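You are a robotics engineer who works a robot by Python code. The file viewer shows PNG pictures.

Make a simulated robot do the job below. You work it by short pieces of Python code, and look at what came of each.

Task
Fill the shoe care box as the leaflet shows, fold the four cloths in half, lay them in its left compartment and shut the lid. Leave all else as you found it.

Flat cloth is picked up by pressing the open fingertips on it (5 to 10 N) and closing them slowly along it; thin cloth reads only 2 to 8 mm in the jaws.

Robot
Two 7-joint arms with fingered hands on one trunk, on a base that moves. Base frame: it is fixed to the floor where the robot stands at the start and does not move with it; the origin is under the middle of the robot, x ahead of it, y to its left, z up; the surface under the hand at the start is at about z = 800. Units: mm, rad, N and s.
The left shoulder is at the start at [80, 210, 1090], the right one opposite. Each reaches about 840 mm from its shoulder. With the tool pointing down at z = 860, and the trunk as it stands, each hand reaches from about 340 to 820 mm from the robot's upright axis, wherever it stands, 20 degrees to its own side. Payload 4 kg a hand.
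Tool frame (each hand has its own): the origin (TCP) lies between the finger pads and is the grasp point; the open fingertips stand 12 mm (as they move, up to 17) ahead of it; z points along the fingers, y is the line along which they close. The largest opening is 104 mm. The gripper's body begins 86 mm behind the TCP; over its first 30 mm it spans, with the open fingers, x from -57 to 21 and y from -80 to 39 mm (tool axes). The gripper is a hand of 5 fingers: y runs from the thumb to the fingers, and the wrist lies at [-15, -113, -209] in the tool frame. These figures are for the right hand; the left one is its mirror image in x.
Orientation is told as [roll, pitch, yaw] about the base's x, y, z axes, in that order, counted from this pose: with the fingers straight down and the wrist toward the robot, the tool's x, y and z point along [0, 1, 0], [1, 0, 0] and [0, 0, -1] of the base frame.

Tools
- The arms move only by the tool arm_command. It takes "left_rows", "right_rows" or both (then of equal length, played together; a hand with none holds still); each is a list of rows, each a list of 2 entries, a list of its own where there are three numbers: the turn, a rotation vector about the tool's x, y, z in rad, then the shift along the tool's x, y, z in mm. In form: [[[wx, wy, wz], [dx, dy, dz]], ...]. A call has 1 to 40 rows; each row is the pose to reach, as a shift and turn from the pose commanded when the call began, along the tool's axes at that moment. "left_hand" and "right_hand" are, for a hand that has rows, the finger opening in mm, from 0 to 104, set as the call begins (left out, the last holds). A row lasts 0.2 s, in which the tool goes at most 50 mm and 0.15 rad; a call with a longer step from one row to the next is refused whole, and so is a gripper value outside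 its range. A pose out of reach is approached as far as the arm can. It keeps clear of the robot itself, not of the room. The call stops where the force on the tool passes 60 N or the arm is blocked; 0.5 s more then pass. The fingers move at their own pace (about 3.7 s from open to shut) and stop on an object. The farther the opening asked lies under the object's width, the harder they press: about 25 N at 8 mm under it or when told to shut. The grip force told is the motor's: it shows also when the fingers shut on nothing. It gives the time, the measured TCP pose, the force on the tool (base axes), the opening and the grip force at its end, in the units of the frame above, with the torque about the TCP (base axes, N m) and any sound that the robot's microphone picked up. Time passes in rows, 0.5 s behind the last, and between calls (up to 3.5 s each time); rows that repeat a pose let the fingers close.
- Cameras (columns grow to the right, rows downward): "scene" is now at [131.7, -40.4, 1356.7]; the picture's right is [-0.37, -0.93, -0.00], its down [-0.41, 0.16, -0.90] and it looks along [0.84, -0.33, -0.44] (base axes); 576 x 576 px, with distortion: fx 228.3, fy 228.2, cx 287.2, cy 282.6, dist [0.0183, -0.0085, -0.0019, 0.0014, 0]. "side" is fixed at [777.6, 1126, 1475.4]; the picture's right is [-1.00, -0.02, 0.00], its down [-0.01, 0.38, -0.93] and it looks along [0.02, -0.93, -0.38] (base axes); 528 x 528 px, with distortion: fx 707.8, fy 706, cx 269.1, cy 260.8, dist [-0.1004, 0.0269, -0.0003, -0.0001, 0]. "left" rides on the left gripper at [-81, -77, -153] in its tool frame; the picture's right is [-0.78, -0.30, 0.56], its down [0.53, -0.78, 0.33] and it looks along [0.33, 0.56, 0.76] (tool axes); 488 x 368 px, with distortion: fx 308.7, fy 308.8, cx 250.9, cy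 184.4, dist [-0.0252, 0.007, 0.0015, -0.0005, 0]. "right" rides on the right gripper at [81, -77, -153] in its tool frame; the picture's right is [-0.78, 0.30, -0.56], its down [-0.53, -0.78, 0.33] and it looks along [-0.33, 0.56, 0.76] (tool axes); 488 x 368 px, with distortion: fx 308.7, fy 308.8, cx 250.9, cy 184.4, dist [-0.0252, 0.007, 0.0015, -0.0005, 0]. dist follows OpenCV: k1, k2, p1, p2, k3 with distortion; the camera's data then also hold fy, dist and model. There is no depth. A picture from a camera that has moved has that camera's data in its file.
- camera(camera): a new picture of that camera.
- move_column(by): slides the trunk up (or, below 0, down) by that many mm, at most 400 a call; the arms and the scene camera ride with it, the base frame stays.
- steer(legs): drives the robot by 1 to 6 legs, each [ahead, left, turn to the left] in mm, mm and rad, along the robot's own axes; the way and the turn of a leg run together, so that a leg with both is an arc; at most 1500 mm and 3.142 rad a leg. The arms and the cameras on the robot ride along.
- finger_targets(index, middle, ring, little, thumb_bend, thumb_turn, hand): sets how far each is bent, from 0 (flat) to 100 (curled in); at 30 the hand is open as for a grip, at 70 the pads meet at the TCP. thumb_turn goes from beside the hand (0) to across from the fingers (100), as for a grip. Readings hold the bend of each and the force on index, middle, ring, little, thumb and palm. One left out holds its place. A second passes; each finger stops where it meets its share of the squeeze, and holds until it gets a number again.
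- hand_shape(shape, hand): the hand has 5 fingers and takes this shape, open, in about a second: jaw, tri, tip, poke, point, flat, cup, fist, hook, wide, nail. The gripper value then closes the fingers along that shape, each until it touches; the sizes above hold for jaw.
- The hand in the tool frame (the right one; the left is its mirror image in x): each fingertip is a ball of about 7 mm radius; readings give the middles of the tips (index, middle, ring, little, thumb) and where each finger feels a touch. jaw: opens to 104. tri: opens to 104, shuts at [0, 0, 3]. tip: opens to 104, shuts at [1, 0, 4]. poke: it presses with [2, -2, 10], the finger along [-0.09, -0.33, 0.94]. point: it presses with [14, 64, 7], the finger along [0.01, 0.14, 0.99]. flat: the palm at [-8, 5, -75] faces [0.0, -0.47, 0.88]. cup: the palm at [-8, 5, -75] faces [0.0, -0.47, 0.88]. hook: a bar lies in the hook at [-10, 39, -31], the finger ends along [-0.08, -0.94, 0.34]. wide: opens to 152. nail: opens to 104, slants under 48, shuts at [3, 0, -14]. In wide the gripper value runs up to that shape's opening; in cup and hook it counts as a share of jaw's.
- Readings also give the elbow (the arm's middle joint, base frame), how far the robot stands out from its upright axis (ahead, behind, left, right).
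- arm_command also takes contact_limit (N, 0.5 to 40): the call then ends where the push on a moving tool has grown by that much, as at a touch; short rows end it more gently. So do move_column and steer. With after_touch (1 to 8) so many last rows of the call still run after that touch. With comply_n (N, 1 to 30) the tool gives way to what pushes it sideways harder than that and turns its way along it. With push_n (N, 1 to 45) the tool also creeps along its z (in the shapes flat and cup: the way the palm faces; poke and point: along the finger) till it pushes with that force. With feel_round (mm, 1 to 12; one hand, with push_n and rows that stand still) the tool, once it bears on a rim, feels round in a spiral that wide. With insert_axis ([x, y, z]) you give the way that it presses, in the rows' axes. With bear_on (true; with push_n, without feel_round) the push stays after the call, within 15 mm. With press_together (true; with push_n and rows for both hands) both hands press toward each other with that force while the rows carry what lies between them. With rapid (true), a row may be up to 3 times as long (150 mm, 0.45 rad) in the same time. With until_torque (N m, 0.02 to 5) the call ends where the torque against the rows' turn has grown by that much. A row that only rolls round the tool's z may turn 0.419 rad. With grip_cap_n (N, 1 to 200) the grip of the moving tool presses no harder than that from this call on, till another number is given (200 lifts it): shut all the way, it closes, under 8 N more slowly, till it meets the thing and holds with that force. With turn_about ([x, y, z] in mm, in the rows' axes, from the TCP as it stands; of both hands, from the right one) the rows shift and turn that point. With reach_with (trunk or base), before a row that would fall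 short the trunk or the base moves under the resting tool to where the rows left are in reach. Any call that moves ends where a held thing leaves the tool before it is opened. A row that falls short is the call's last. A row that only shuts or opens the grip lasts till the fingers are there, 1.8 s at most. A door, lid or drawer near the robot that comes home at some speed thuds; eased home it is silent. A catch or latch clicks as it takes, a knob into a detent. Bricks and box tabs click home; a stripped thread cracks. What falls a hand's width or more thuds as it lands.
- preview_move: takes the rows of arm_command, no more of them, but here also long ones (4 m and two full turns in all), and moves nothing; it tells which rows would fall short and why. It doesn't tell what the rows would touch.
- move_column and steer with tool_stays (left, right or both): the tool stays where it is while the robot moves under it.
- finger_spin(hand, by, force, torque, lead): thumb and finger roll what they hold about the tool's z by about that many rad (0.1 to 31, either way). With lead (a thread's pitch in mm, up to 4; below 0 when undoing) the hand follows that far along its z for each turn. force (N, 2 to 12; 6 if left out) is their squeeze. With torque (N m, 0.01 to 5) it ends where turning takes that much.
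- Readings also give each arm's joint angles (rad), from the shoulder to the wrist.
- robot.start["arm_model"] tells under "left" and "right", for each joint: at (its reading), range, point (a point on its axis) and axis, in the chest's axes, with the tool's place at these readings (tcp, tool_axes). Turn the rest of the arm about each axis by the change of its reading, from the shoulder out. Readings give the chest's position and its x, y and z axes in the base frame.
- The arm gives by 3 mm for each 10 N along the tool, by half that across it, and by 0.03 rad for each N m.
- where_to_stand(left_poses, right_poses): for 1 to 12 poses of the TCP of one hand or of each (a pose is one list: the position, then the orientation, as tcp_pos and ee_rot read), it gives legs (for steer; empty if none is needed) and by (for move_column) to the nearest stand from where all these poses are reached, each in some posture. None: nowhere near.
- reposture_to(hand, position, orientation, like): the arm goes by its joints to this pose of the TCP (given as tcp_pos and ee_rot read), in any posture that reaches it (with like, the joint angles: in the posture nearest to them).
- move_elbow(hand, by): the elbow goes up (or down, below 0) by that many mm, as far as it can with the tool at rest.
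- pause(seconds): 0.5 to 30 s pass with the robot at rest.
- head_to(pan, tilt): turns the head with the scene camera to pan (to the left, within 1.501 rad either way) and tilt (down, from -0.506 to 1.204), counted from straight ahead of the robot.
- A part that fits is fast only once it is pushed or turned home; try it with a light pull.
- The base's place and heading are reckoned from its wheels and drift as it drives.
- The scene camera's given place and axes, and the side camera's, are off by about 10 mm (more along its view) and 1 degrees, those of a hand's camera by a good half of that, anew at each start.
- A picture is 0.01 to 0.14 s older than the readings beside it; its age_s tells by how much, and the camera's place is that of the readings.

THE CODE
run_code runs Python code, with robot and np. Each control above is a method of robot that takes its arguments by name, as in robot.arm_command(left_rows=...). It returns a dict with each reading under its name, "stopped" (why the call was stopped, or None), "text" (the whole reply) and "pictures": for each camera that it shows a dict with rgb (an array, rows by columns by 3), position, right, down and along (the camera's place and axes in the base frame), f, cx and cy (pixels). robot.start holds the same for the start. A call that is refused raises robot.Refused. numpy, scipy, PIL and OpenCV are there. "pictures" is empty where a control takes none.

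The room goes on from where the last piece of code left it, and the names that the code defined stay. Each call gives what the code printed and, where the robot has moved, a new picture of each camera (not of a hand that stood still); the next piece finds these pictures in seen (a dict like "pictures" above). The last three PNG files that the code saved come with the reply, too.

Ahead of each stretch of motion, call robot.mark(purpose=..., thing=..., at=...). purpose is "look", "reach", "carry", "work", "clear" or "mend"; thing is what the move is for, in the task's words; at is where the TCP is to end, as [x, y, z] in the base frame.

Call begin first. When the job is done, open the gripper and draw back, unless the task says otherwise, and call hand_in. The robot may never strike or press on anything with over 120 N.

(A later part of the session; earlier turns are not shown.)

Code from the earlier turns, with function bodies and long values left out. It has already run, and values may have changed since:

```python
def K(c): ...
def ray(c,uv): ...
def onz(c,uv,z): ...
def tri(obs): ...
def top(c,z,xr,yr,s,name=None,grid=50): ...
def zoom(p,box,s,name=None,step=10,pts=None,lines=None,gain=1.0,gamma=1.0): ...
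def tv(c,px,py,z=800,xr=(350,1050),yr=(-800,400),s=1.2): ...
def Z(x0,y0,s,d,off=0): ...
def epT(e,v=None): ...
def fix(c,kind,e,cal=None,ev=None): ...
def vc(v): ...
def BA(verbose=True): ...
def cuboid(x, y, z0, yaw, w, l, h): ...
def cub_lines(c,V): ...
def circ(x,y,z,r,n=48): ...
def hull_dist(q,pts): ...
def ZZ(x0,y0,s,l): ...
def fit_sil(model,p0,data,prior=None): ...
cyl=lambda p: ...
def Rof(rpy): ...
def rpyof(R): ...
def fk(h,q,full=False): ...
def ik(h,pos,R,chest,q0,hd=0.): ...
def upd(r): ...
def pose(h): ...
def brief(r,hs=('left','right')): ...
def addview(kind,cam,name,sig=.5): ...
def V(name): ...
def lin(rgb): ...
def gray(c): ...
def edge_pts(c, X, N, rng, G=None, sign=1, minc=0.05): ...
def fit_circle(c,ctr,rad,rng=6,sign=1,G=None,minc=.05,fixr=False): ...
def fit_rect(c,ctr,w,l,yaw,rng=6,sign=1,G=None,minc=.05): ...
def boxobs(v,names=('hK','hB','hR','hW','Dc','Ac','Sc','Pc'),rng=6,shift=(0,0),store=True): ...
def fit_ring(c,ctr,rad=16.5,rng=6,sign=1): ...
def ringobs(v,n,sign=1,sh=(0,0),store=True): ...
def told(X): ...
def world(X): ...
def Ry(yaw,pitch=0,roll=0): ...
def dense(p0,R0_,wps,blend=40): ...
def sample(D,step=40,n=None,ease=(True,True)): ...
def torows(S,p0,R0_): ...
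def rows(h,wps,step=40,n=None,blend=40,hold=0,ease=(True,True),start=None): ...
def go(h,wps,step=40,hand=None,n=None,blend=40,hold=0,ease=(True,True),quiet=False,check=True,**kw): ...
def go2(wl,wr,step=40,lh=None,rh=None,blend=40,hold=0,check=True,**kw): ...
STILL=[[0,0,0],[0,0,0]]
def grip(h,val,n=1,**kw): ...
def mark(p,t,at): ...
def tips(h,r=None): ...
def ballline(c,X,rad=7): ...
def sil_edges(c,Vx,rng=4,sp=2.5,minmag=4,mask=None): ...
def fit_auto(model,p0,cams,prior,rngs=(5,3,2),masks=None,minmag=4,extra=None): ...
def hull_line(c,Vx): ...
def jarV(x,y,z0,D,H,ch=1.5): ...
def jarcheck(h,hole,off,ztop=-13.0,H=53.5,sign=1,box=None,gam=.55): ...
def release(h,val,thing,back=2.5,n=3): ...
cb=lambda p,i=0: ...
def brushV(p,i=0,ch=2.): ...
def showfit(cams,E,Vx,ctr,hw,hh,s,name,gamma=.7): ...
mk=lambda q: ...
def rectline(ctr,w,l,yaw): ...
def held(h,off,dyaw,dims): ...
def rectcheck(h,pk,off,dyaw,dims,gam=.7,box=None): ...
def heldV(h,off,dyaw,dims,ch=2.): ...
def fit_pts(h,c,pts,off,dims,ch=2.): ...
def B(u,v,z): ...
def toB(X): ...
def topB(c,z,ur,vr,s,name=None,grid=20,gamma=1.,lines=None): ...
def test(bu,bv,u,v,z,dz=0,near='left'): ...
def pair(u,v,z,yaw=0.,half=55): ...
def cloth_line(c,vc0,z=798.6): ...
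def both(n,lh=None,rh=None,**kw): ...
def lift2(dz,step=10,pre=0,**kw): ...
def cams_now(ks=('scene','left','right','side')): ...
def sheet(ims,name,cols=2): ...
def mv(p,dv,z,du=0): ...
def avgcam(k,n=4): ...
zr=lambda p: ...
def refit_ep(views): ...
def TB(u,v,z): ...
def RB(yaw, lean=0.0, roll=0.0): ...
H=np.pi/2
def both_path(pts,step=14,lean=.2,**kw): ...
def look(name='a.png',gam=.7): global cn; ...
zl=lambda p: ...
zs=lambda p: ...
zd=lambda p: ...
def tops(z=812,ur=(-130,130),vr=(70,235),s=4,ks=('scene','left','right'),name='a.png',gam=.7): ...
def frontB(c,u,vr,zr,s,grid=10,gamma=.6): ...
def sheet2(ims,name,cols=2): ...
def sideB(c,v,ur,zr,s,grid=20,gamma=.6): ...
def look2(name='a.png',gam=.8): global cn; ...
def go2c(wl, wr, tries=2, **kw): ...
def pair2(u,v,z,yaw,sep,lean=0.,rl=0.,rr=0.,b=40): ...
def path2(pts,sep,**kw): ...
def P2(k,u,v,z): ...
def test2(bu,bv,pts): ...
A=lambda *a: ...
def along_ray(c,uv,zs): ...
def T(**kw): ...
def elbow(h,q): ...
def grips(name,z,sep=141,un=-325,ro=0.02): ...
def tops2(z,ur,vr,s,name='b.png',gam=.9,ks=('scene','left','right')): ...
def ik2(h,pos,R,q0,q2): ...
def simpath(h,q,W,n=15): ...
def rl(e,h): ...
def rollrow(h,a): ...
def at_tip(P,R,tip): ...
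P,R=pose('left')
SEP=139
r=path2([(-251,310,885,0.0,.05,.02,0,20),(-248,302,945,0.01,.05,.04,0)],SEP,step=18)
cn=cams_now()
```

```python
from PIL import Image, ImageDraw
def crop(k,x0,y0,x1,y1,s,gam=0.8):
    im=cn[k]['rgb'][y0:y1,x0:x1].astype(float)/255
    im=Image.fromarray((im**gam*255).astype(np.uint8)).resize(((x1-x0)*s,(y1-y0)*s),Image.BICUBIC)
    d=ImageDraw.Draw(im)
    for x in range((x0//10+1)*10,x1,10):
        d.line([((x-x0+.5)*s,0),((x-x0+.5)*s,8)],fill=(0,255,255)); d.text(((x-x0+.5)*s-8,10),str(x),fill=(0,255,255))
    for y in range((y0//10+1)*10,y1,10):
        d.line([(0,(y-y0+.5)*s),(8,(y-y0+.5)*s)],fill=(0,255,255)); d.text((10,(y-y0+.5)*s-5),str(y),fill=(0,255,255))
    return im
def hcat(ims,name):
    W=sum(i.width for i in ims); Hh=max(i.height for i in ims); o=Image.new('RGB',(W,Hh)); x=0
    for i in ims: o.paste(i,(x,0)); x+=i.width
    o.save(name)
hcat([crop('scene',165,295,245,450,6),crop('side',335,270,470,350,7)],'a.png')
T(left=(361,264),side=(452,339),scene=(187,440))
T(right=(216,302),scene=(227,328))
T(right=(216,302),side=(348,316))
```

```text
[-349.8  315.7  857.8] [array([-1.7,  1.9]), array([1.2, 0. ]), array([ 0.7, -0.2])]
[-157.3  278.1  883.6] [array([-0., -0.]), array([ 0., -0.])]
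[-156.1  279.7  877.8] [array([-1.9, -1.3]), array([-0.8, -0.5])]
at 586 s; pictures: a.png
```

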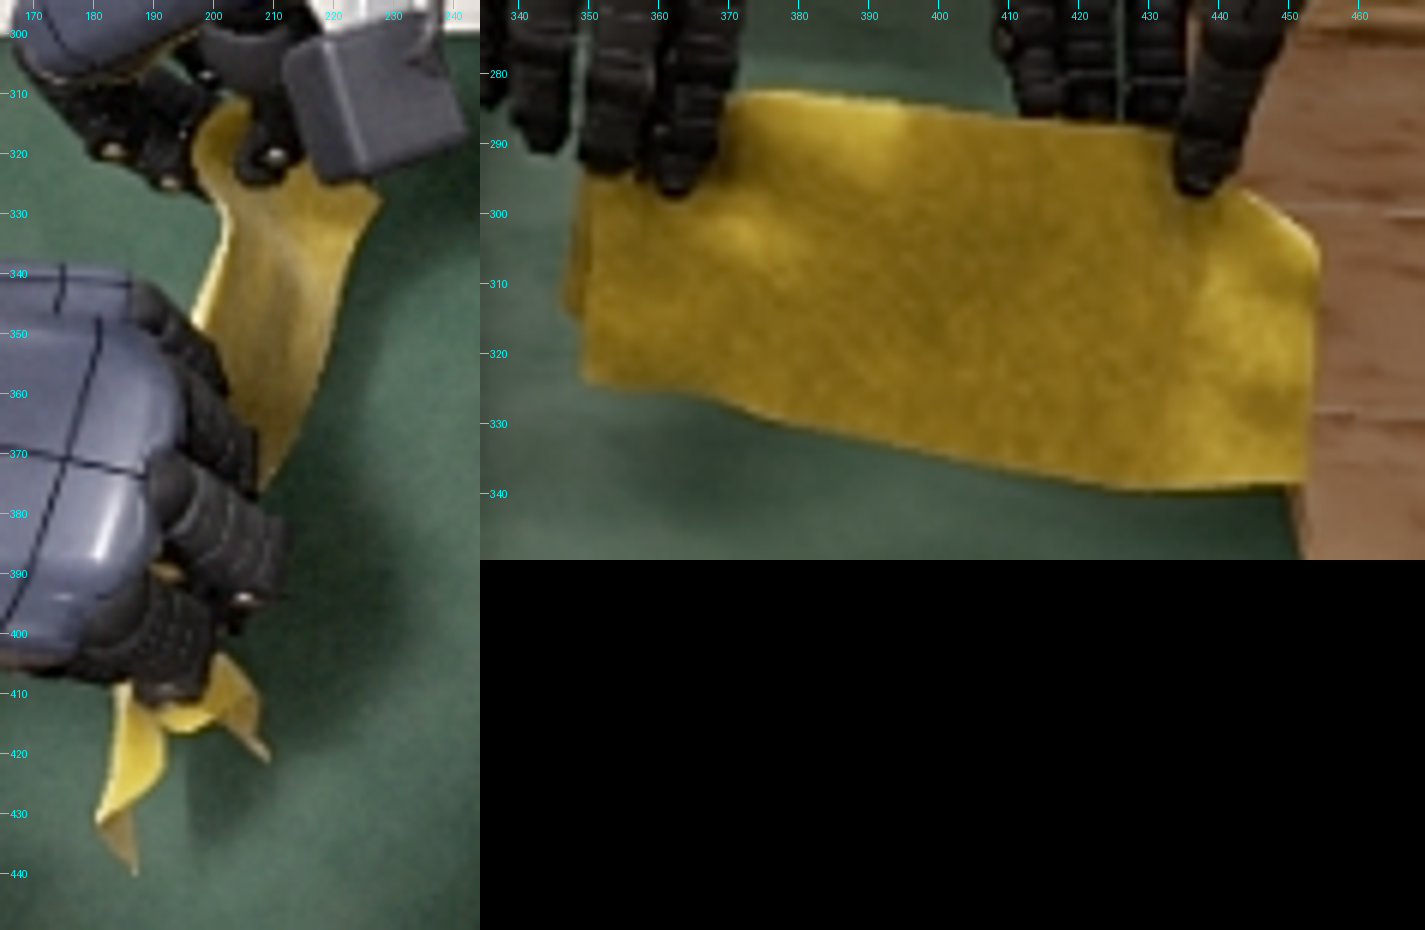

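```python
mark('carry','yellow cloth',TB(3,0,974))
r=path2([(-170,160,982,.03,.1,.15,.1,50),(3,0,974,.04,.18,.4,.25)],SEP,step=30)
cn=cams_now()
look('a.png')
```

```text
rows 16
t 590.7 stopped None base [276.9, -165.4, -0.099] chest [278.0, -165.2, 1093.5]
  left [727.9, -365.9, 974.8] [-0.014, -0.403, -1.611] F [-1.2, -0.6, 0.0] T [0.04, -0.1, -0.06] open 4.8 grip 19.5 jaw ff [0.0, 0.0, 0.0, 0.1, 0.0, 0.0]
    tips [[-4.4, 9.6, 3.5], [10.6, 7.8, 3.4], [27.0, 2.9, 0.9], [42.1, 6.1, -12.4], [1.1, -2.2, 0.0]] q [0.253, 1.529, -1.41, 1.388, 2.009, -0.778, -0.578] elb [666.0, 105.0, 1078.0]
  right [868.7, -370.4, 971.7] [-0.168, 0.253, 1.527] F [-0.8, 0.0, 2.0] T [-0.06, -0.08, 0.03] open 1.6 grip 20.3 jaw ff [0.1, 0.0, 0.0, 0.1, 0.0, 0.1]
    tips [[6.4, 10.4, 4.0], [-11.7, 4.0, 3.1], [-27.2, 0.8, 0.0], [-42.8, 3.0, -11.6], [2.5, -3.4, 0.2]] q [0.412, 1.592, -1.112, 0.909, 1.599, -1.644, -1.175] elb [589.0, -541.0, 1091.0]
  > left joints allow a turn about the tool's z of: [1.571, -0.349]
  > right joints allow a turn about the tool's z of: [1.745, -0.698]
at 591 s; pictures: scene, right, left, side, a.png
```

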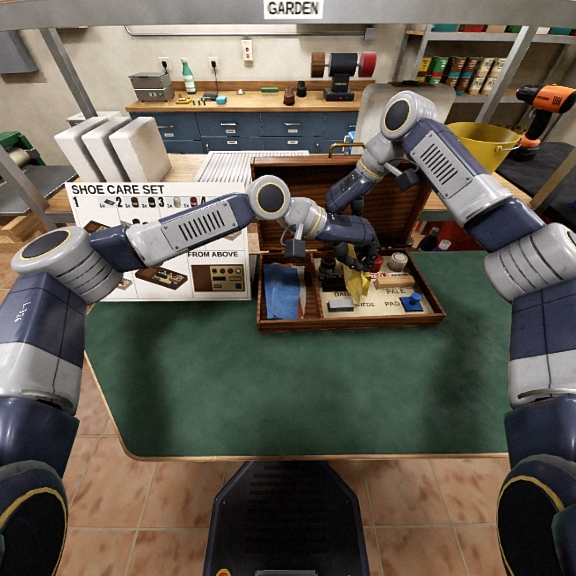

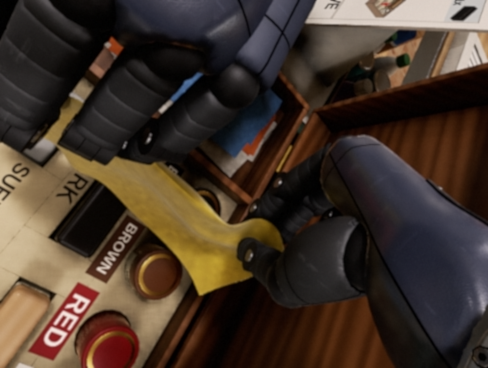

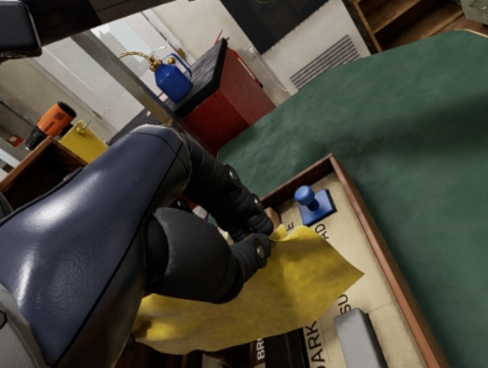

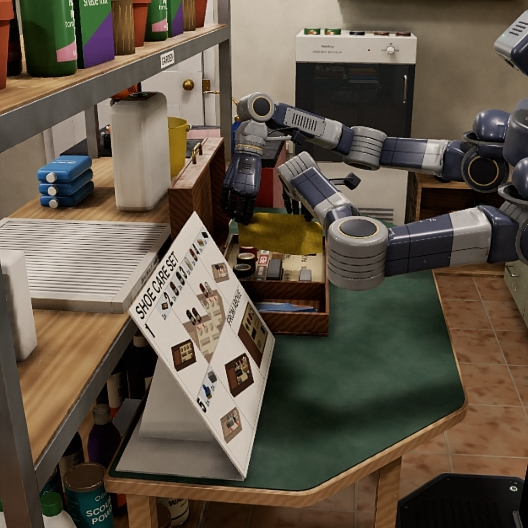

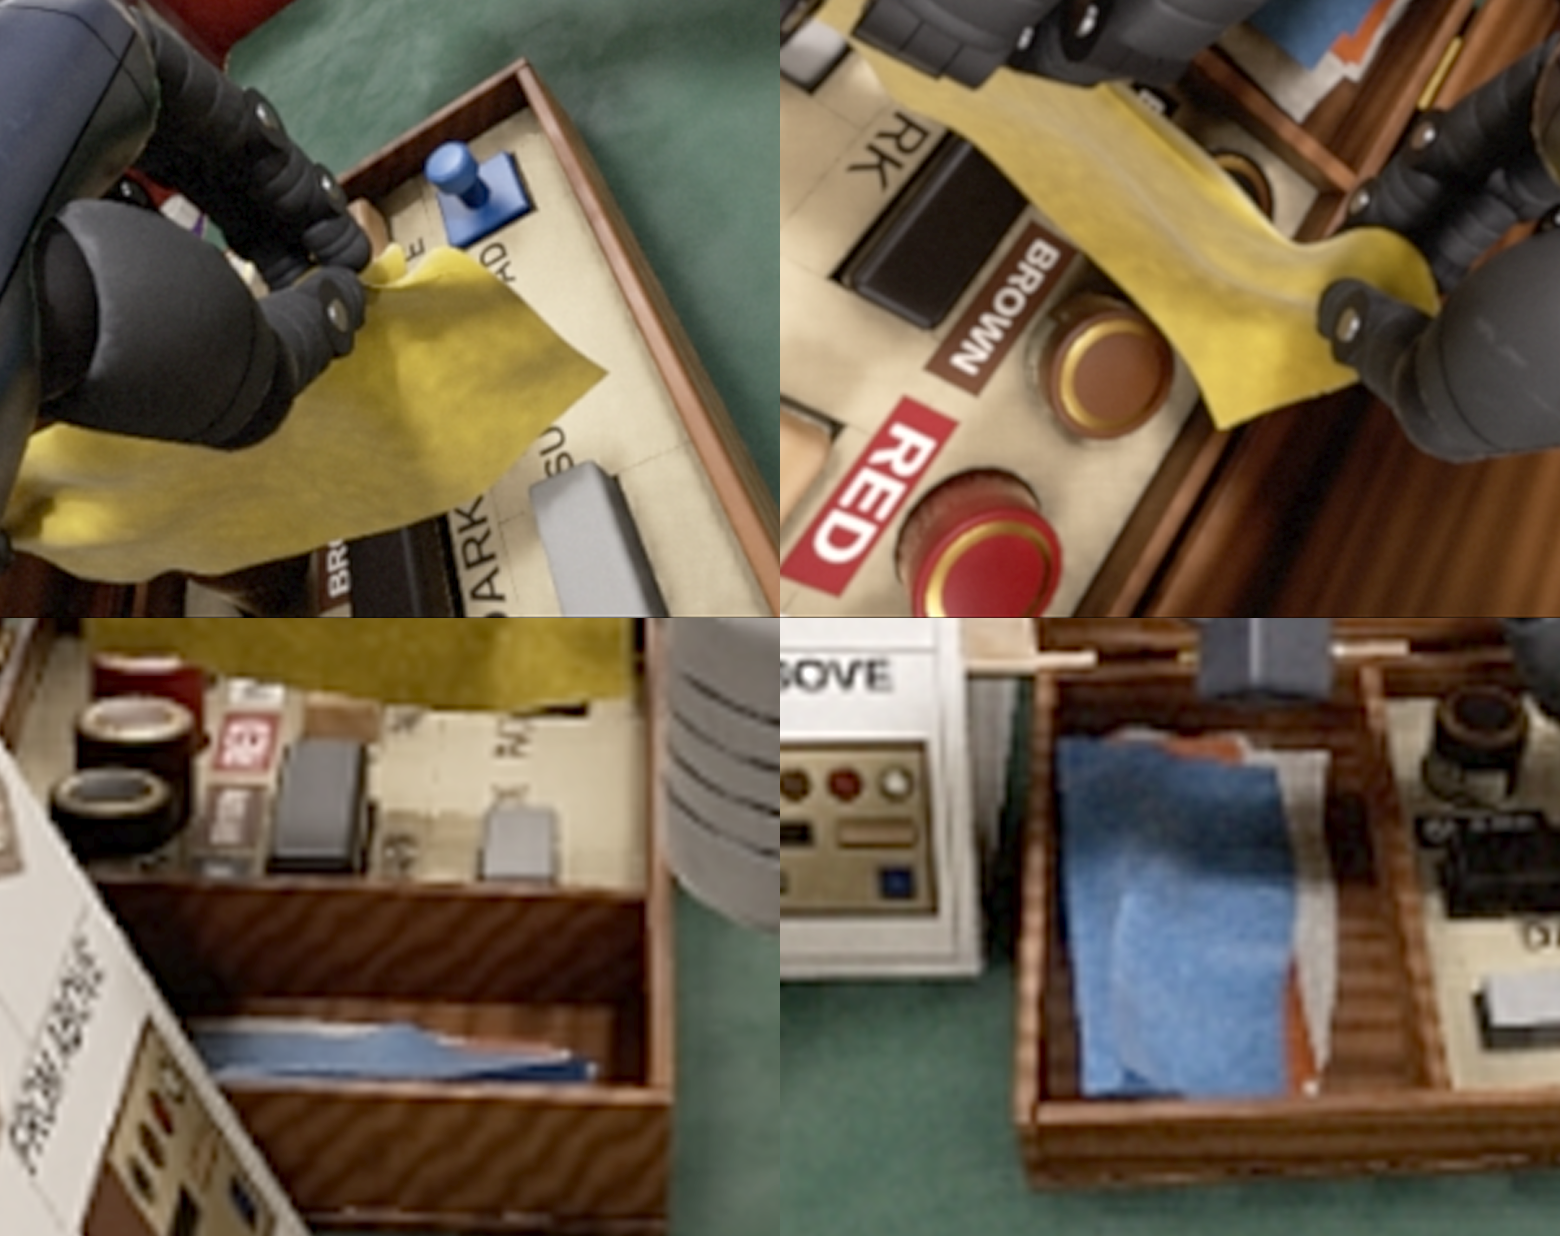

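```python
mark('carry','yellow cloth',TB(3,122,876))
r=path2([(3,22,927,.04,.18,.4,.3,20),(3,62,894,.04,.18,.35,.3,25),(3,122,876,.04,.18,.25,.22)],SEP,step=20)
cn=cams_now()
look('a.png')
```

```text
rows 11
t 594.2 stopped None base [276.9, -165.4, -0.097] chest [278.0, -164.5, 1093.6]
  left [739.5, -242.9, 876.7] [-0.012, -0.25, -1.616] F [-2.1, -1.9, 1.8] T [0.23, -0.4, 0.05] open 4.8 grip 19.8 jaw ff [0.1, 0.0, 0.0, 0.0, 0.0, 0.1]
    tips [[-4.4, 9.6, 3.5], [10.6, 7.8, 3.4], [27.0, 2.9, 0.9], [42.1, 6.1, -12.4], [1.1, -2.2, 0.0]] q [0.555, 1.391, -1.527, 1.518, 1.972, -0.887, -0.771] elb [628.0, 187.0, 1039.0]
  right [878.6, -249.6, 876.3] [-0.171, 0.225, 1.531] F [-0.8, -1.4, 2.7] T [0.15, -0.14, 0.16] open 1.6 grip 20.0 jaw ff [0.0, 0.0, 0.0, 0.1, 0.1, 0.0]
    tips [[6.4, 10.4, 4.0], [-11.7, 4.0, 3.1], [-27.2, 0.8, 0.0], [-42.8, 3.0, -11.6], [2.5, -3.4, 0.2]] q [0.202, 1.431, -1.216, 0.911, 1.506, -1.396, -1.044] elb [613.0, -485.0, 1045.0]
  > left joints allow a turn about the tool's z of: [1.571, -0.349]
  > right joints allow a turn about the tool's z of: [1.571, -0.698]
at 594 s; pictures: scene, right, left, side, a.png
```

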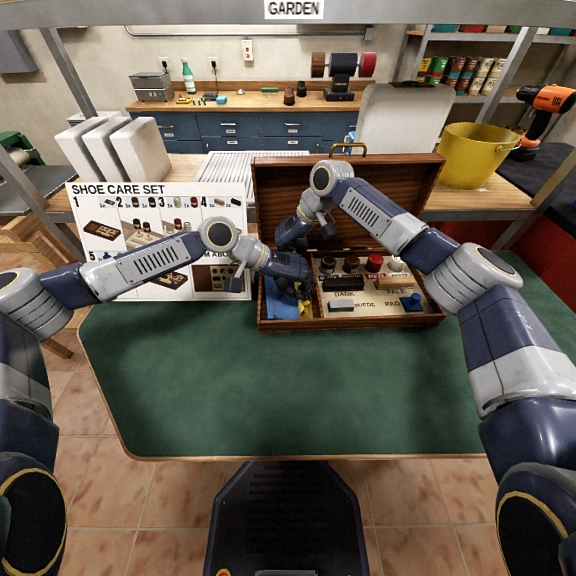

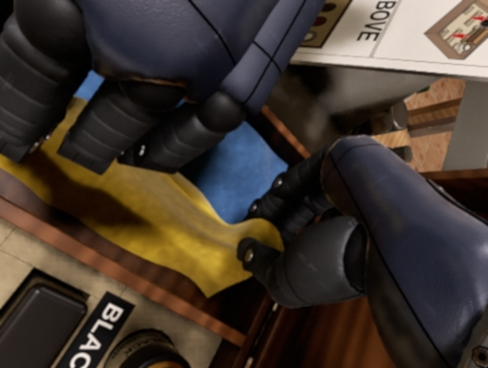

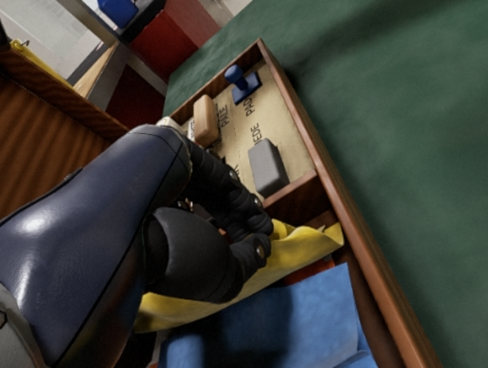

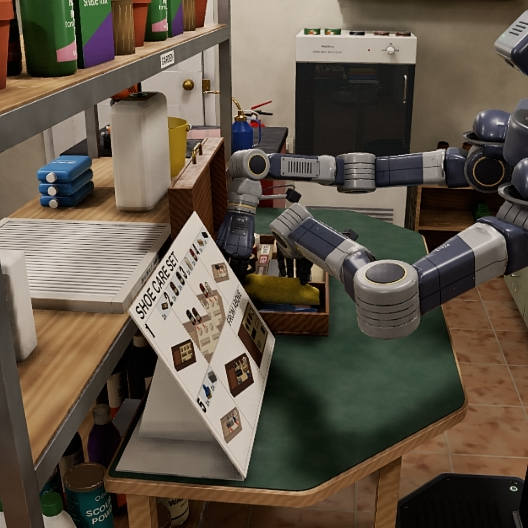

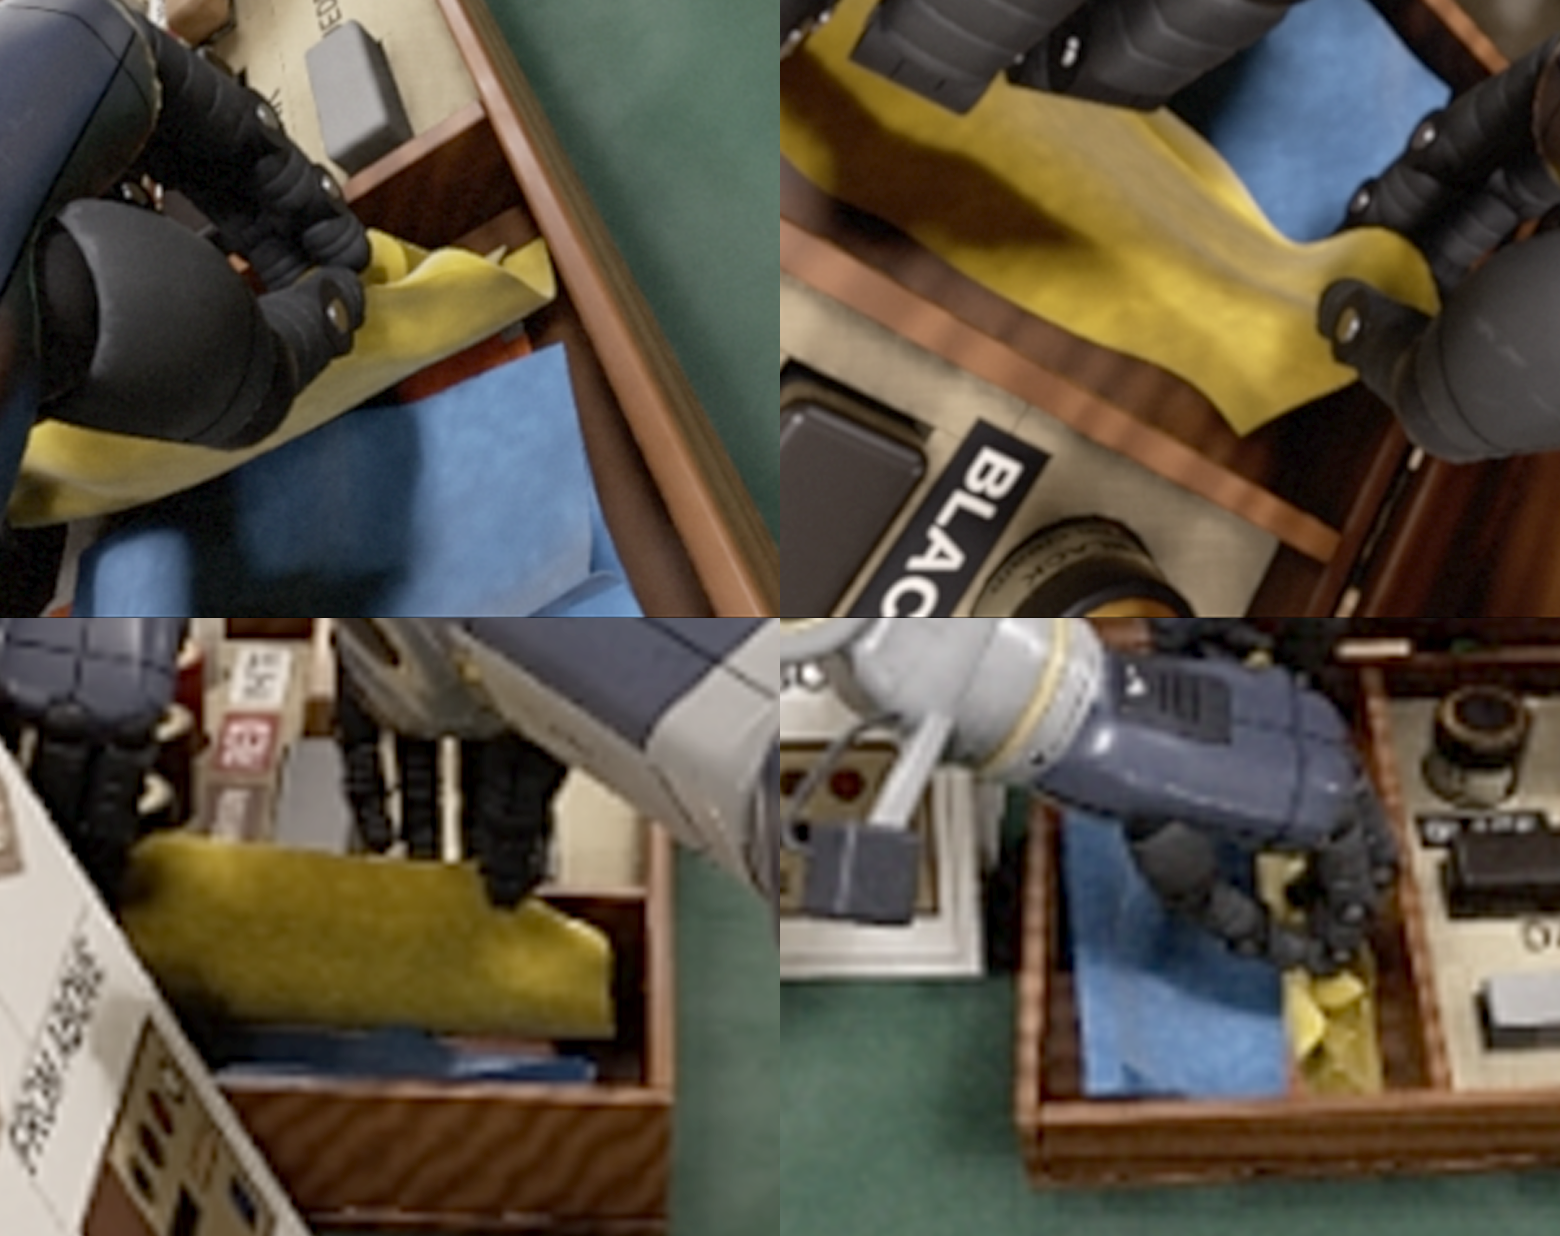

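```python
mark('carry','yellow cloth',TB(3,168,852))
r=path2([(3,150,867,.04,.18,.18,.14,15),(3,168,852,.04,.18,.12,.08)],SEP,step=14,contact_limit=7)
cn=cams_now()
look('a.png')
```

```text
rows 7
t 596.8 stopped None base [276.9, -165.4, -0.099] chest [278.0, -164.2, 1093.5]
  left [743.8, -197.5, 851.7] [-0.002, -0.12, -1.618] F [-1.8, -1.2, 0.1] T [-0.02, -0.38, 0.03] open 4.8 grip 20.4 jaw ff [0.0, 0.0, 0.1, 0.0, 0.0, 0.0]
    tips [[-4.4, 9.6, 3.5], [10.6, 7.8, 3.4], [27.0, 2.9, 0.9], [42.1, 6.1, -12.4], [1.1, -2.2, 0.0]] q [0.62, 1.428, -1.588, 1.536, 1.936, -0.944, -0.778] elb [620.0, 204.0, 1051.0]
  right [882.2, -203.4, 852.3] [-0.181, 0.091, 1.522] F [-0.8, 0.3, 4.0] T [-0.2, -0.07, 0.01] open 1.6 grip 20.1 jaw ff [0.0, 0.0, 0.0, 0.0, 0.0, 0.1]
    tips [[6.4, 10.4, 4.0], [-11.7, 4.0, 3.1], [-27.2, 0.8, 0.0], [-42.8, 3.0, -11.6], [2.5, -3.4, 0.2]] q [0.157, 1.342, -1.171, 0.894, 1.51, -1.276, -1.052] elb [612.0, -470.0, 1018.0]
  > left joints allow a turn about the tool's z of: [1.571, -0.524]
  > right joints allow a turn about the tool's z of: [1.571, -0.698]
at 597 s; pictures: scene, right, left, side, a.png
```

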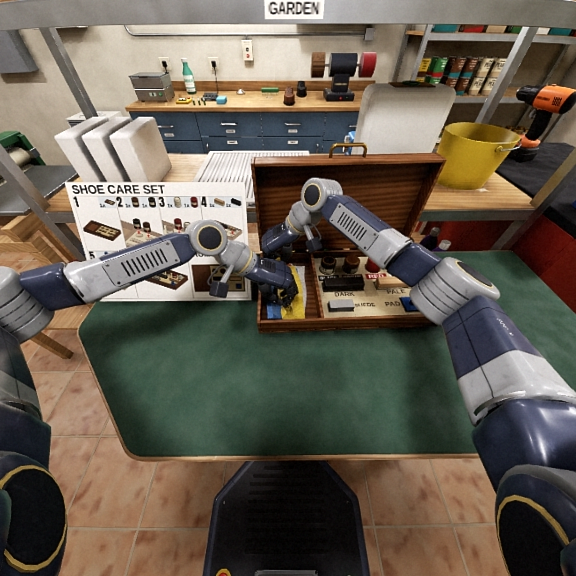

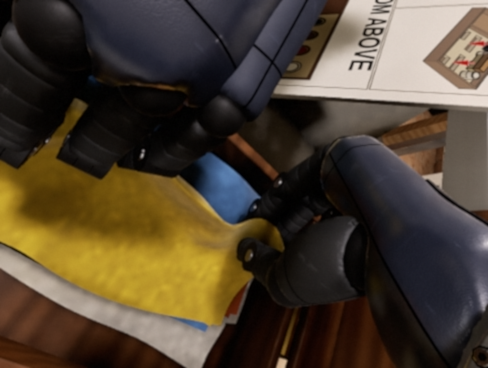

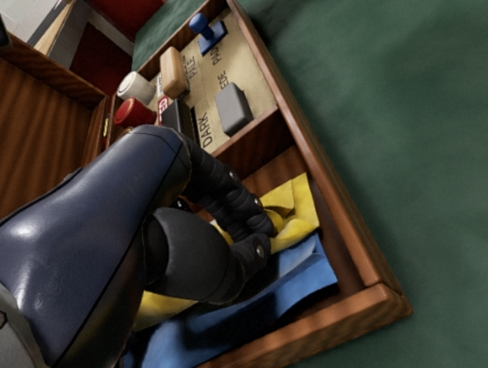

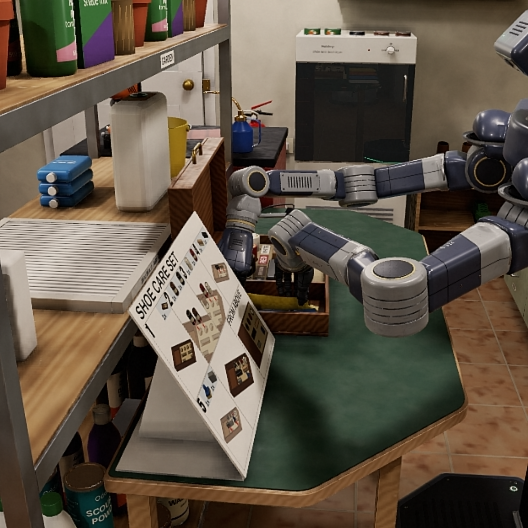

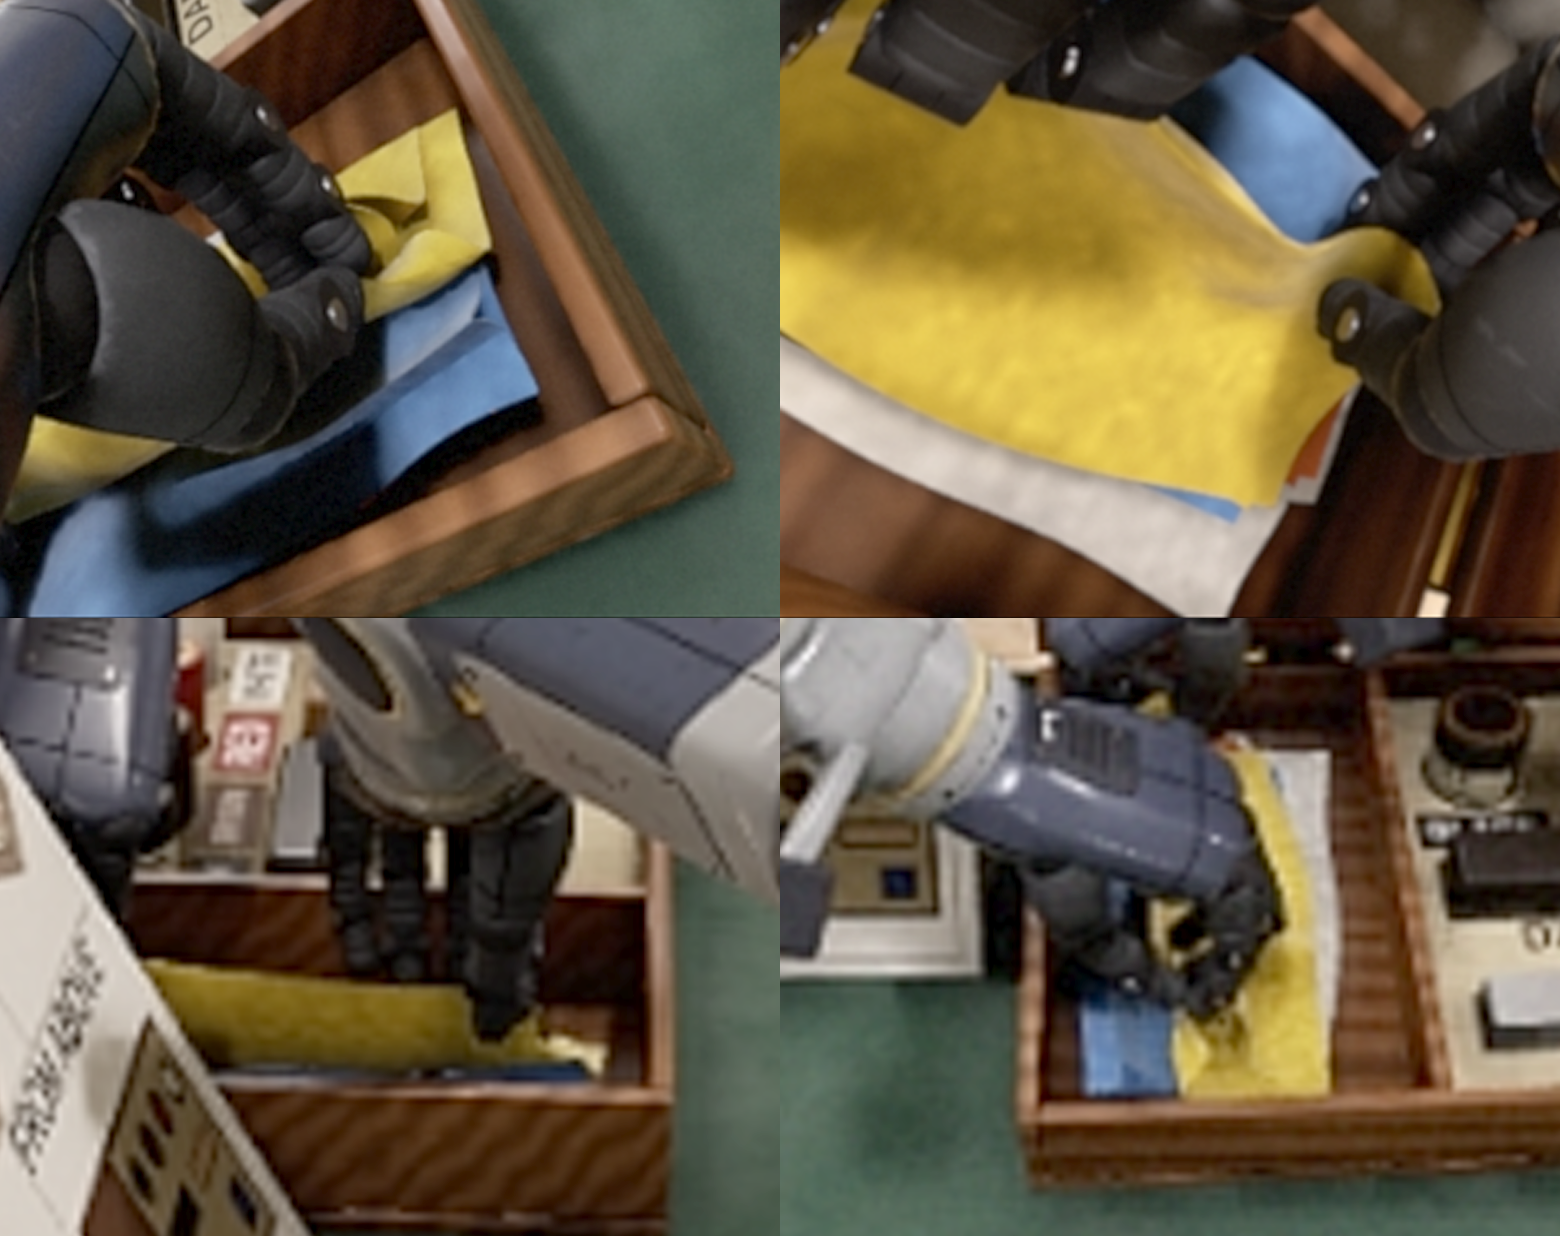

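```python
mark('clear','yellow cloth',TB(-80,174,895))
r=both(3,lh=14,rh=14)
wl=[(TB(-66.5,179,854),RB(-H+.04,0,.12),8),(TB(-67.5,188,867),RB(-H+.04,0,.12),8),(TB(-82,174,895),RB(-H+.04,0,.12))]
wr=[(TB(72,180,854),RB(H+.04,.18,-.02),8),(TB(71,184,867),RB(H+.04,.18,-.14),8),(TB(58,163,890),RB(H+.04,.18,-.1))]
r=go2(wl,wr,step=10)
cn=cams_now()
look('a.png')
```

```text
t 598.1 stopped None base [276.9, -165.4, -0.099] chest [278.0, -164.3, 1093.5]
  left [743.9, -197.7, 851.9] [0.0, -0.12, -1.618] F [-1.8, -1.1, 0.1] T [-0.02, -0.39, 0.03] open 15.2 grip 0.0 jaw ff [0.1, 0.0, 0.1, 0.0, 0.0, 0.1]
    tips [[-6.2, 14.9, 4.8], [11.3, 14.4, 4.0], [27.1, 13.6, -0.7], [42.5, 15.3, -11.9], [-0.5, -15.2, 3.1]] q [0.62, 1.428, -1.587, 1.536, 1.936, -0.944, -0.778] elb [620.0, 204.0, 1051.0]
  right [882.3, -203.8, 852.4] [-0.181, 0.091, 1.522] F [-1.0, 0.3, 4.3] T [-0.23, -0.09, -0.01] open 12.8 grip 0.1 jaw ff [0.0, 0.0, 0.0, 0.1, 0.0, 0.0]
    tips [[5.7, 14.0, 3.7], [-11.1, 14.2, 4.3], [-28.8, 15.2, -0.7], [-42.2, 17.0, -12.9], [0.5, -15.3, 3.0]] q [0.157, 1.342, -1.171, 0.895, 1.51, -1.276, -1.052] elb [612.0, -470.0, 1018.0]
  > left joints allow a turn about the tool's z of: [1.571, -0.524]
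  > right joints allow a turn about the tool's z of: [1.571, -0.698]
rows 13
t 601.2 stopped None base [276.9, -165.4, -0.097] chest [277.9, -164.4, 1093.7]
  left [729.1, -187.8, 895.1] [-0.01, -0.12, -1.616] F [-1.8, -0.4, -0.4] T [-0.07, -0.27, -0.03] open 15.2 grip 0.0 jaw ff [0.1, 0.0, 0.0, 0.0, 0.0, 0.0]
    tips [[-6.2, 14.9, 4.8], [11.3, 14.4, 4.0], [27.1, 13.6, -0.7], [42.5, 15.3, -11.9], [-0.5, -15.2, 3.1]] q [0.667, 1.508, -1.522, 1.616, 1.983, -1.0, -0.707] elb [613.0, 217.0, 1074.0]
  right [867.4, -210.3, 889.8] [-0.181, -0.092, 1.531] F [-1.2, -0.4, 2.5] T [-0.15, -0.09, -0.02] open 12.8 grip 0.1 jaw ff [0.0, 0.1, 0.1, 0.1, 0.0, 0.1]
    tips [[5.7, 14.0, 3.7], [-11.1, 14.2, 4.3], [-28.8, 15.2, -0.7], [-42.2, 17.0, -12.9], [0.5, -15.3, 3.0]] q [0.281, 1.3, -1.082, 1.03, 1.609, -1.279, -1.07] elb [595.0, -501.0, 1005.0]
  > left joints allow a turn about the tool's z of: [2.443, -0.524]
  > right joints allow a turn about the tool's z of: [2.094, -0.873]
at 601 s; pictures: scene, right, left, side, a.png
```

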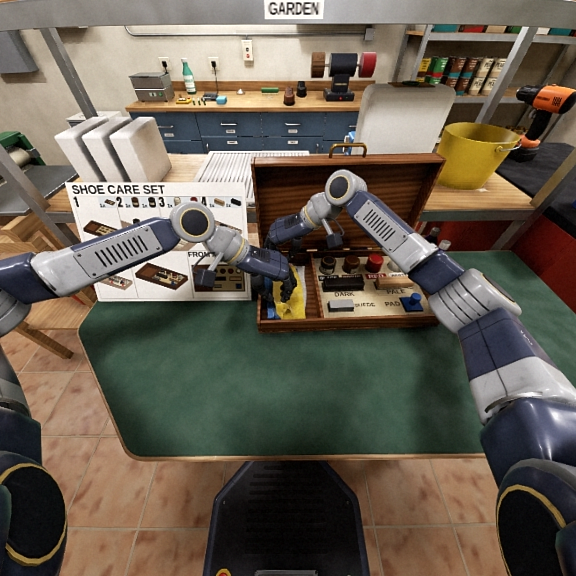

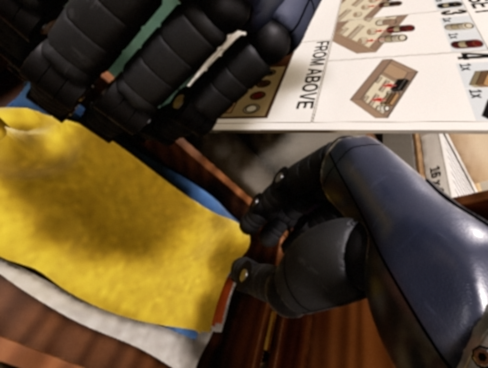

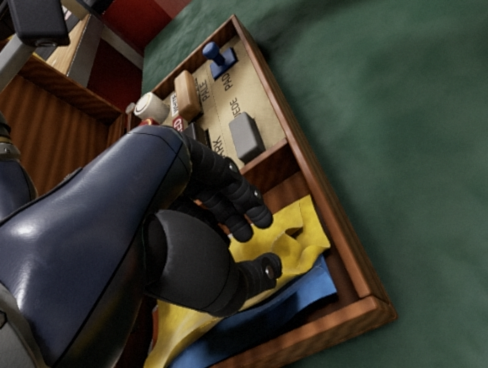

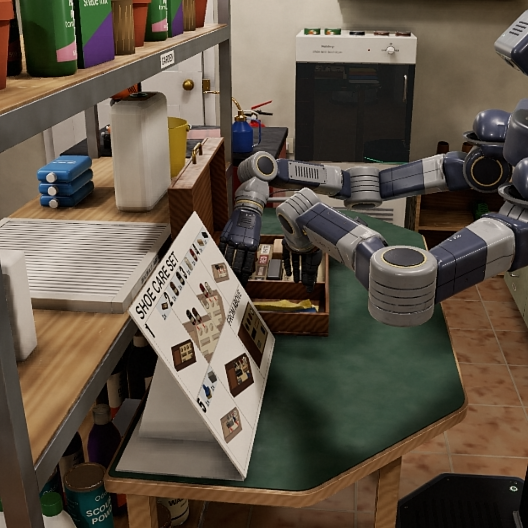

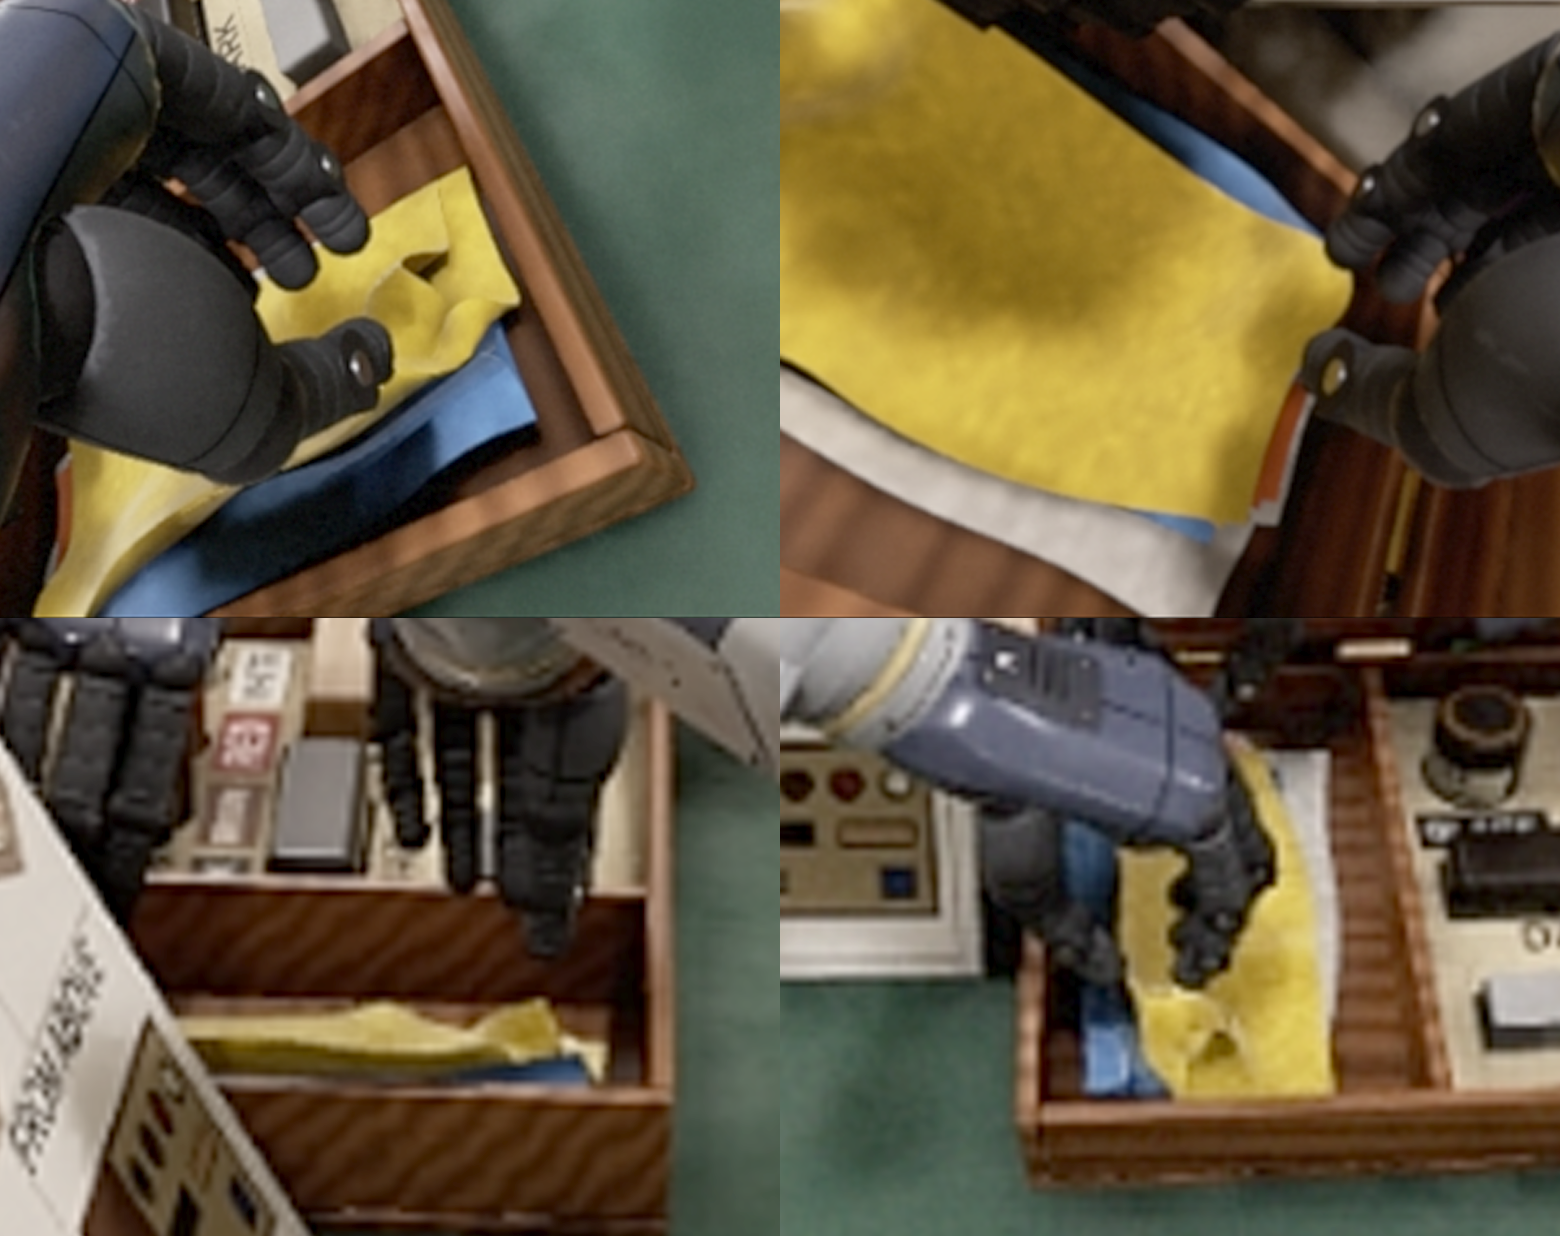

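```python
hcat([crop('scene',255,255,325,335,8),crop('side',255,275,335,320,9),crop('left',225,180,345,310,5)],'a.png')
```

```text
at 601 s; pictures: a.png
```

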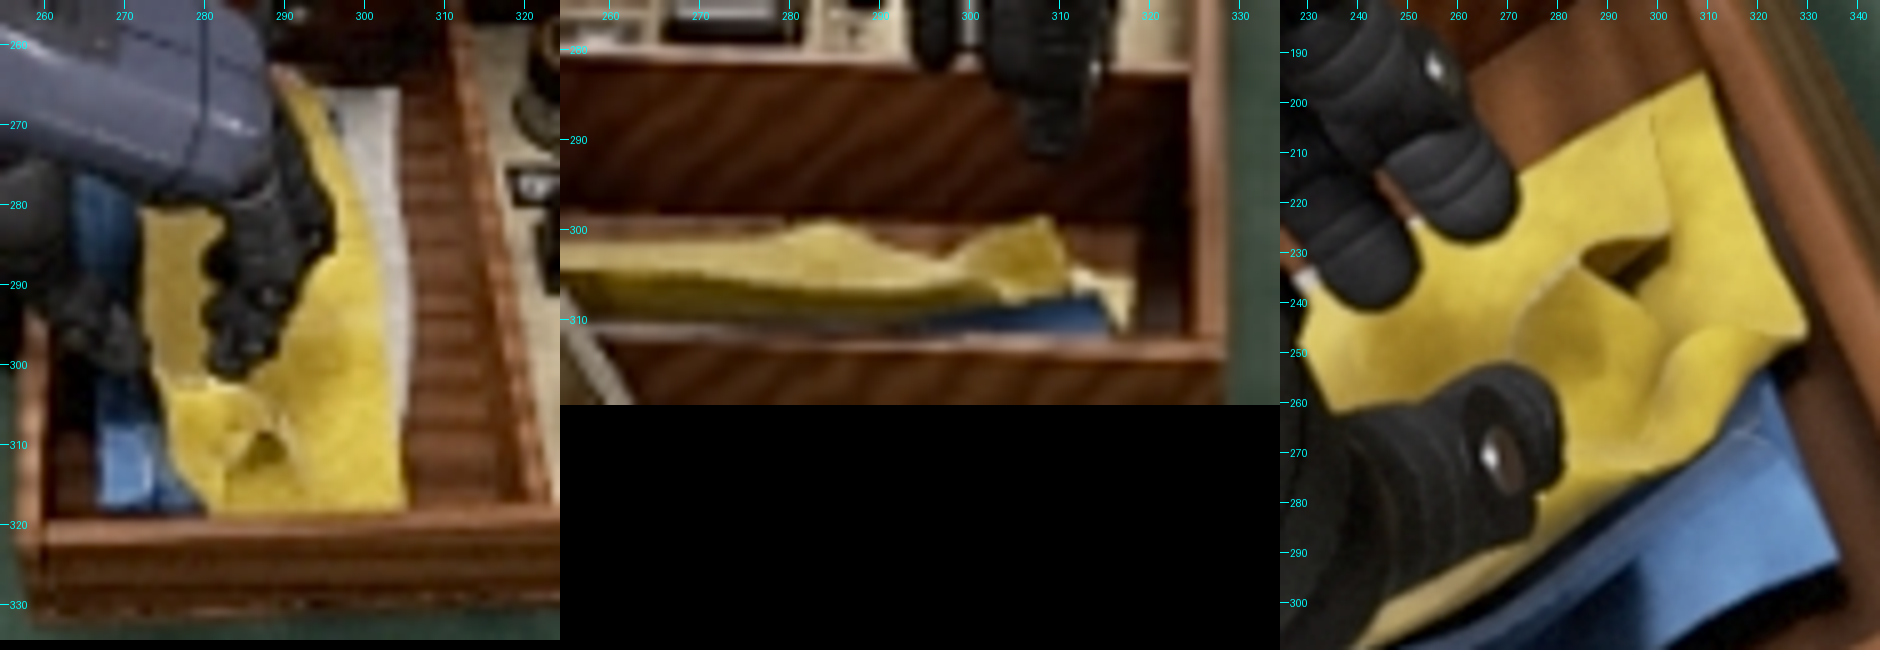

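```python
print('pucker'); T(left=(284,231),scene=(287.5,308),side=(308.5,299))
print('corner bottom'); T(left=(309,194),side=(318,305.5))
print('corner top'); T(left=(299,202),side=(313,304.5))
print('crease end'); T(left=(329,246),side=(317.5,310.5))
print('bump mid'); along_ray('side',284,299.5) if False else None
hcat([crop('scene',240,130,450,260,4),crop('side',150,120,260,260,5)],'a.png')
```

```text
pucker
[-78.8 146.8 845.5] [array([-1.7,  2.6]), array([ 0.5, -0. ]), array([1. , 0.1])]
corner bottom
[-97.3  99.9 808. ] [array([-2.3,  0.5]), array([0.9, 0.4])]
corner top
[-86.7 104.7 812. ] [array([-2.5,  0.4]), array([0.9, 0.5])]
crease end
[-100.2  162.7  826.3] [array([-5.1,  1. ]), array([1.7, 0.7])]
bump mid
at 601 s; pictures: a.png
```

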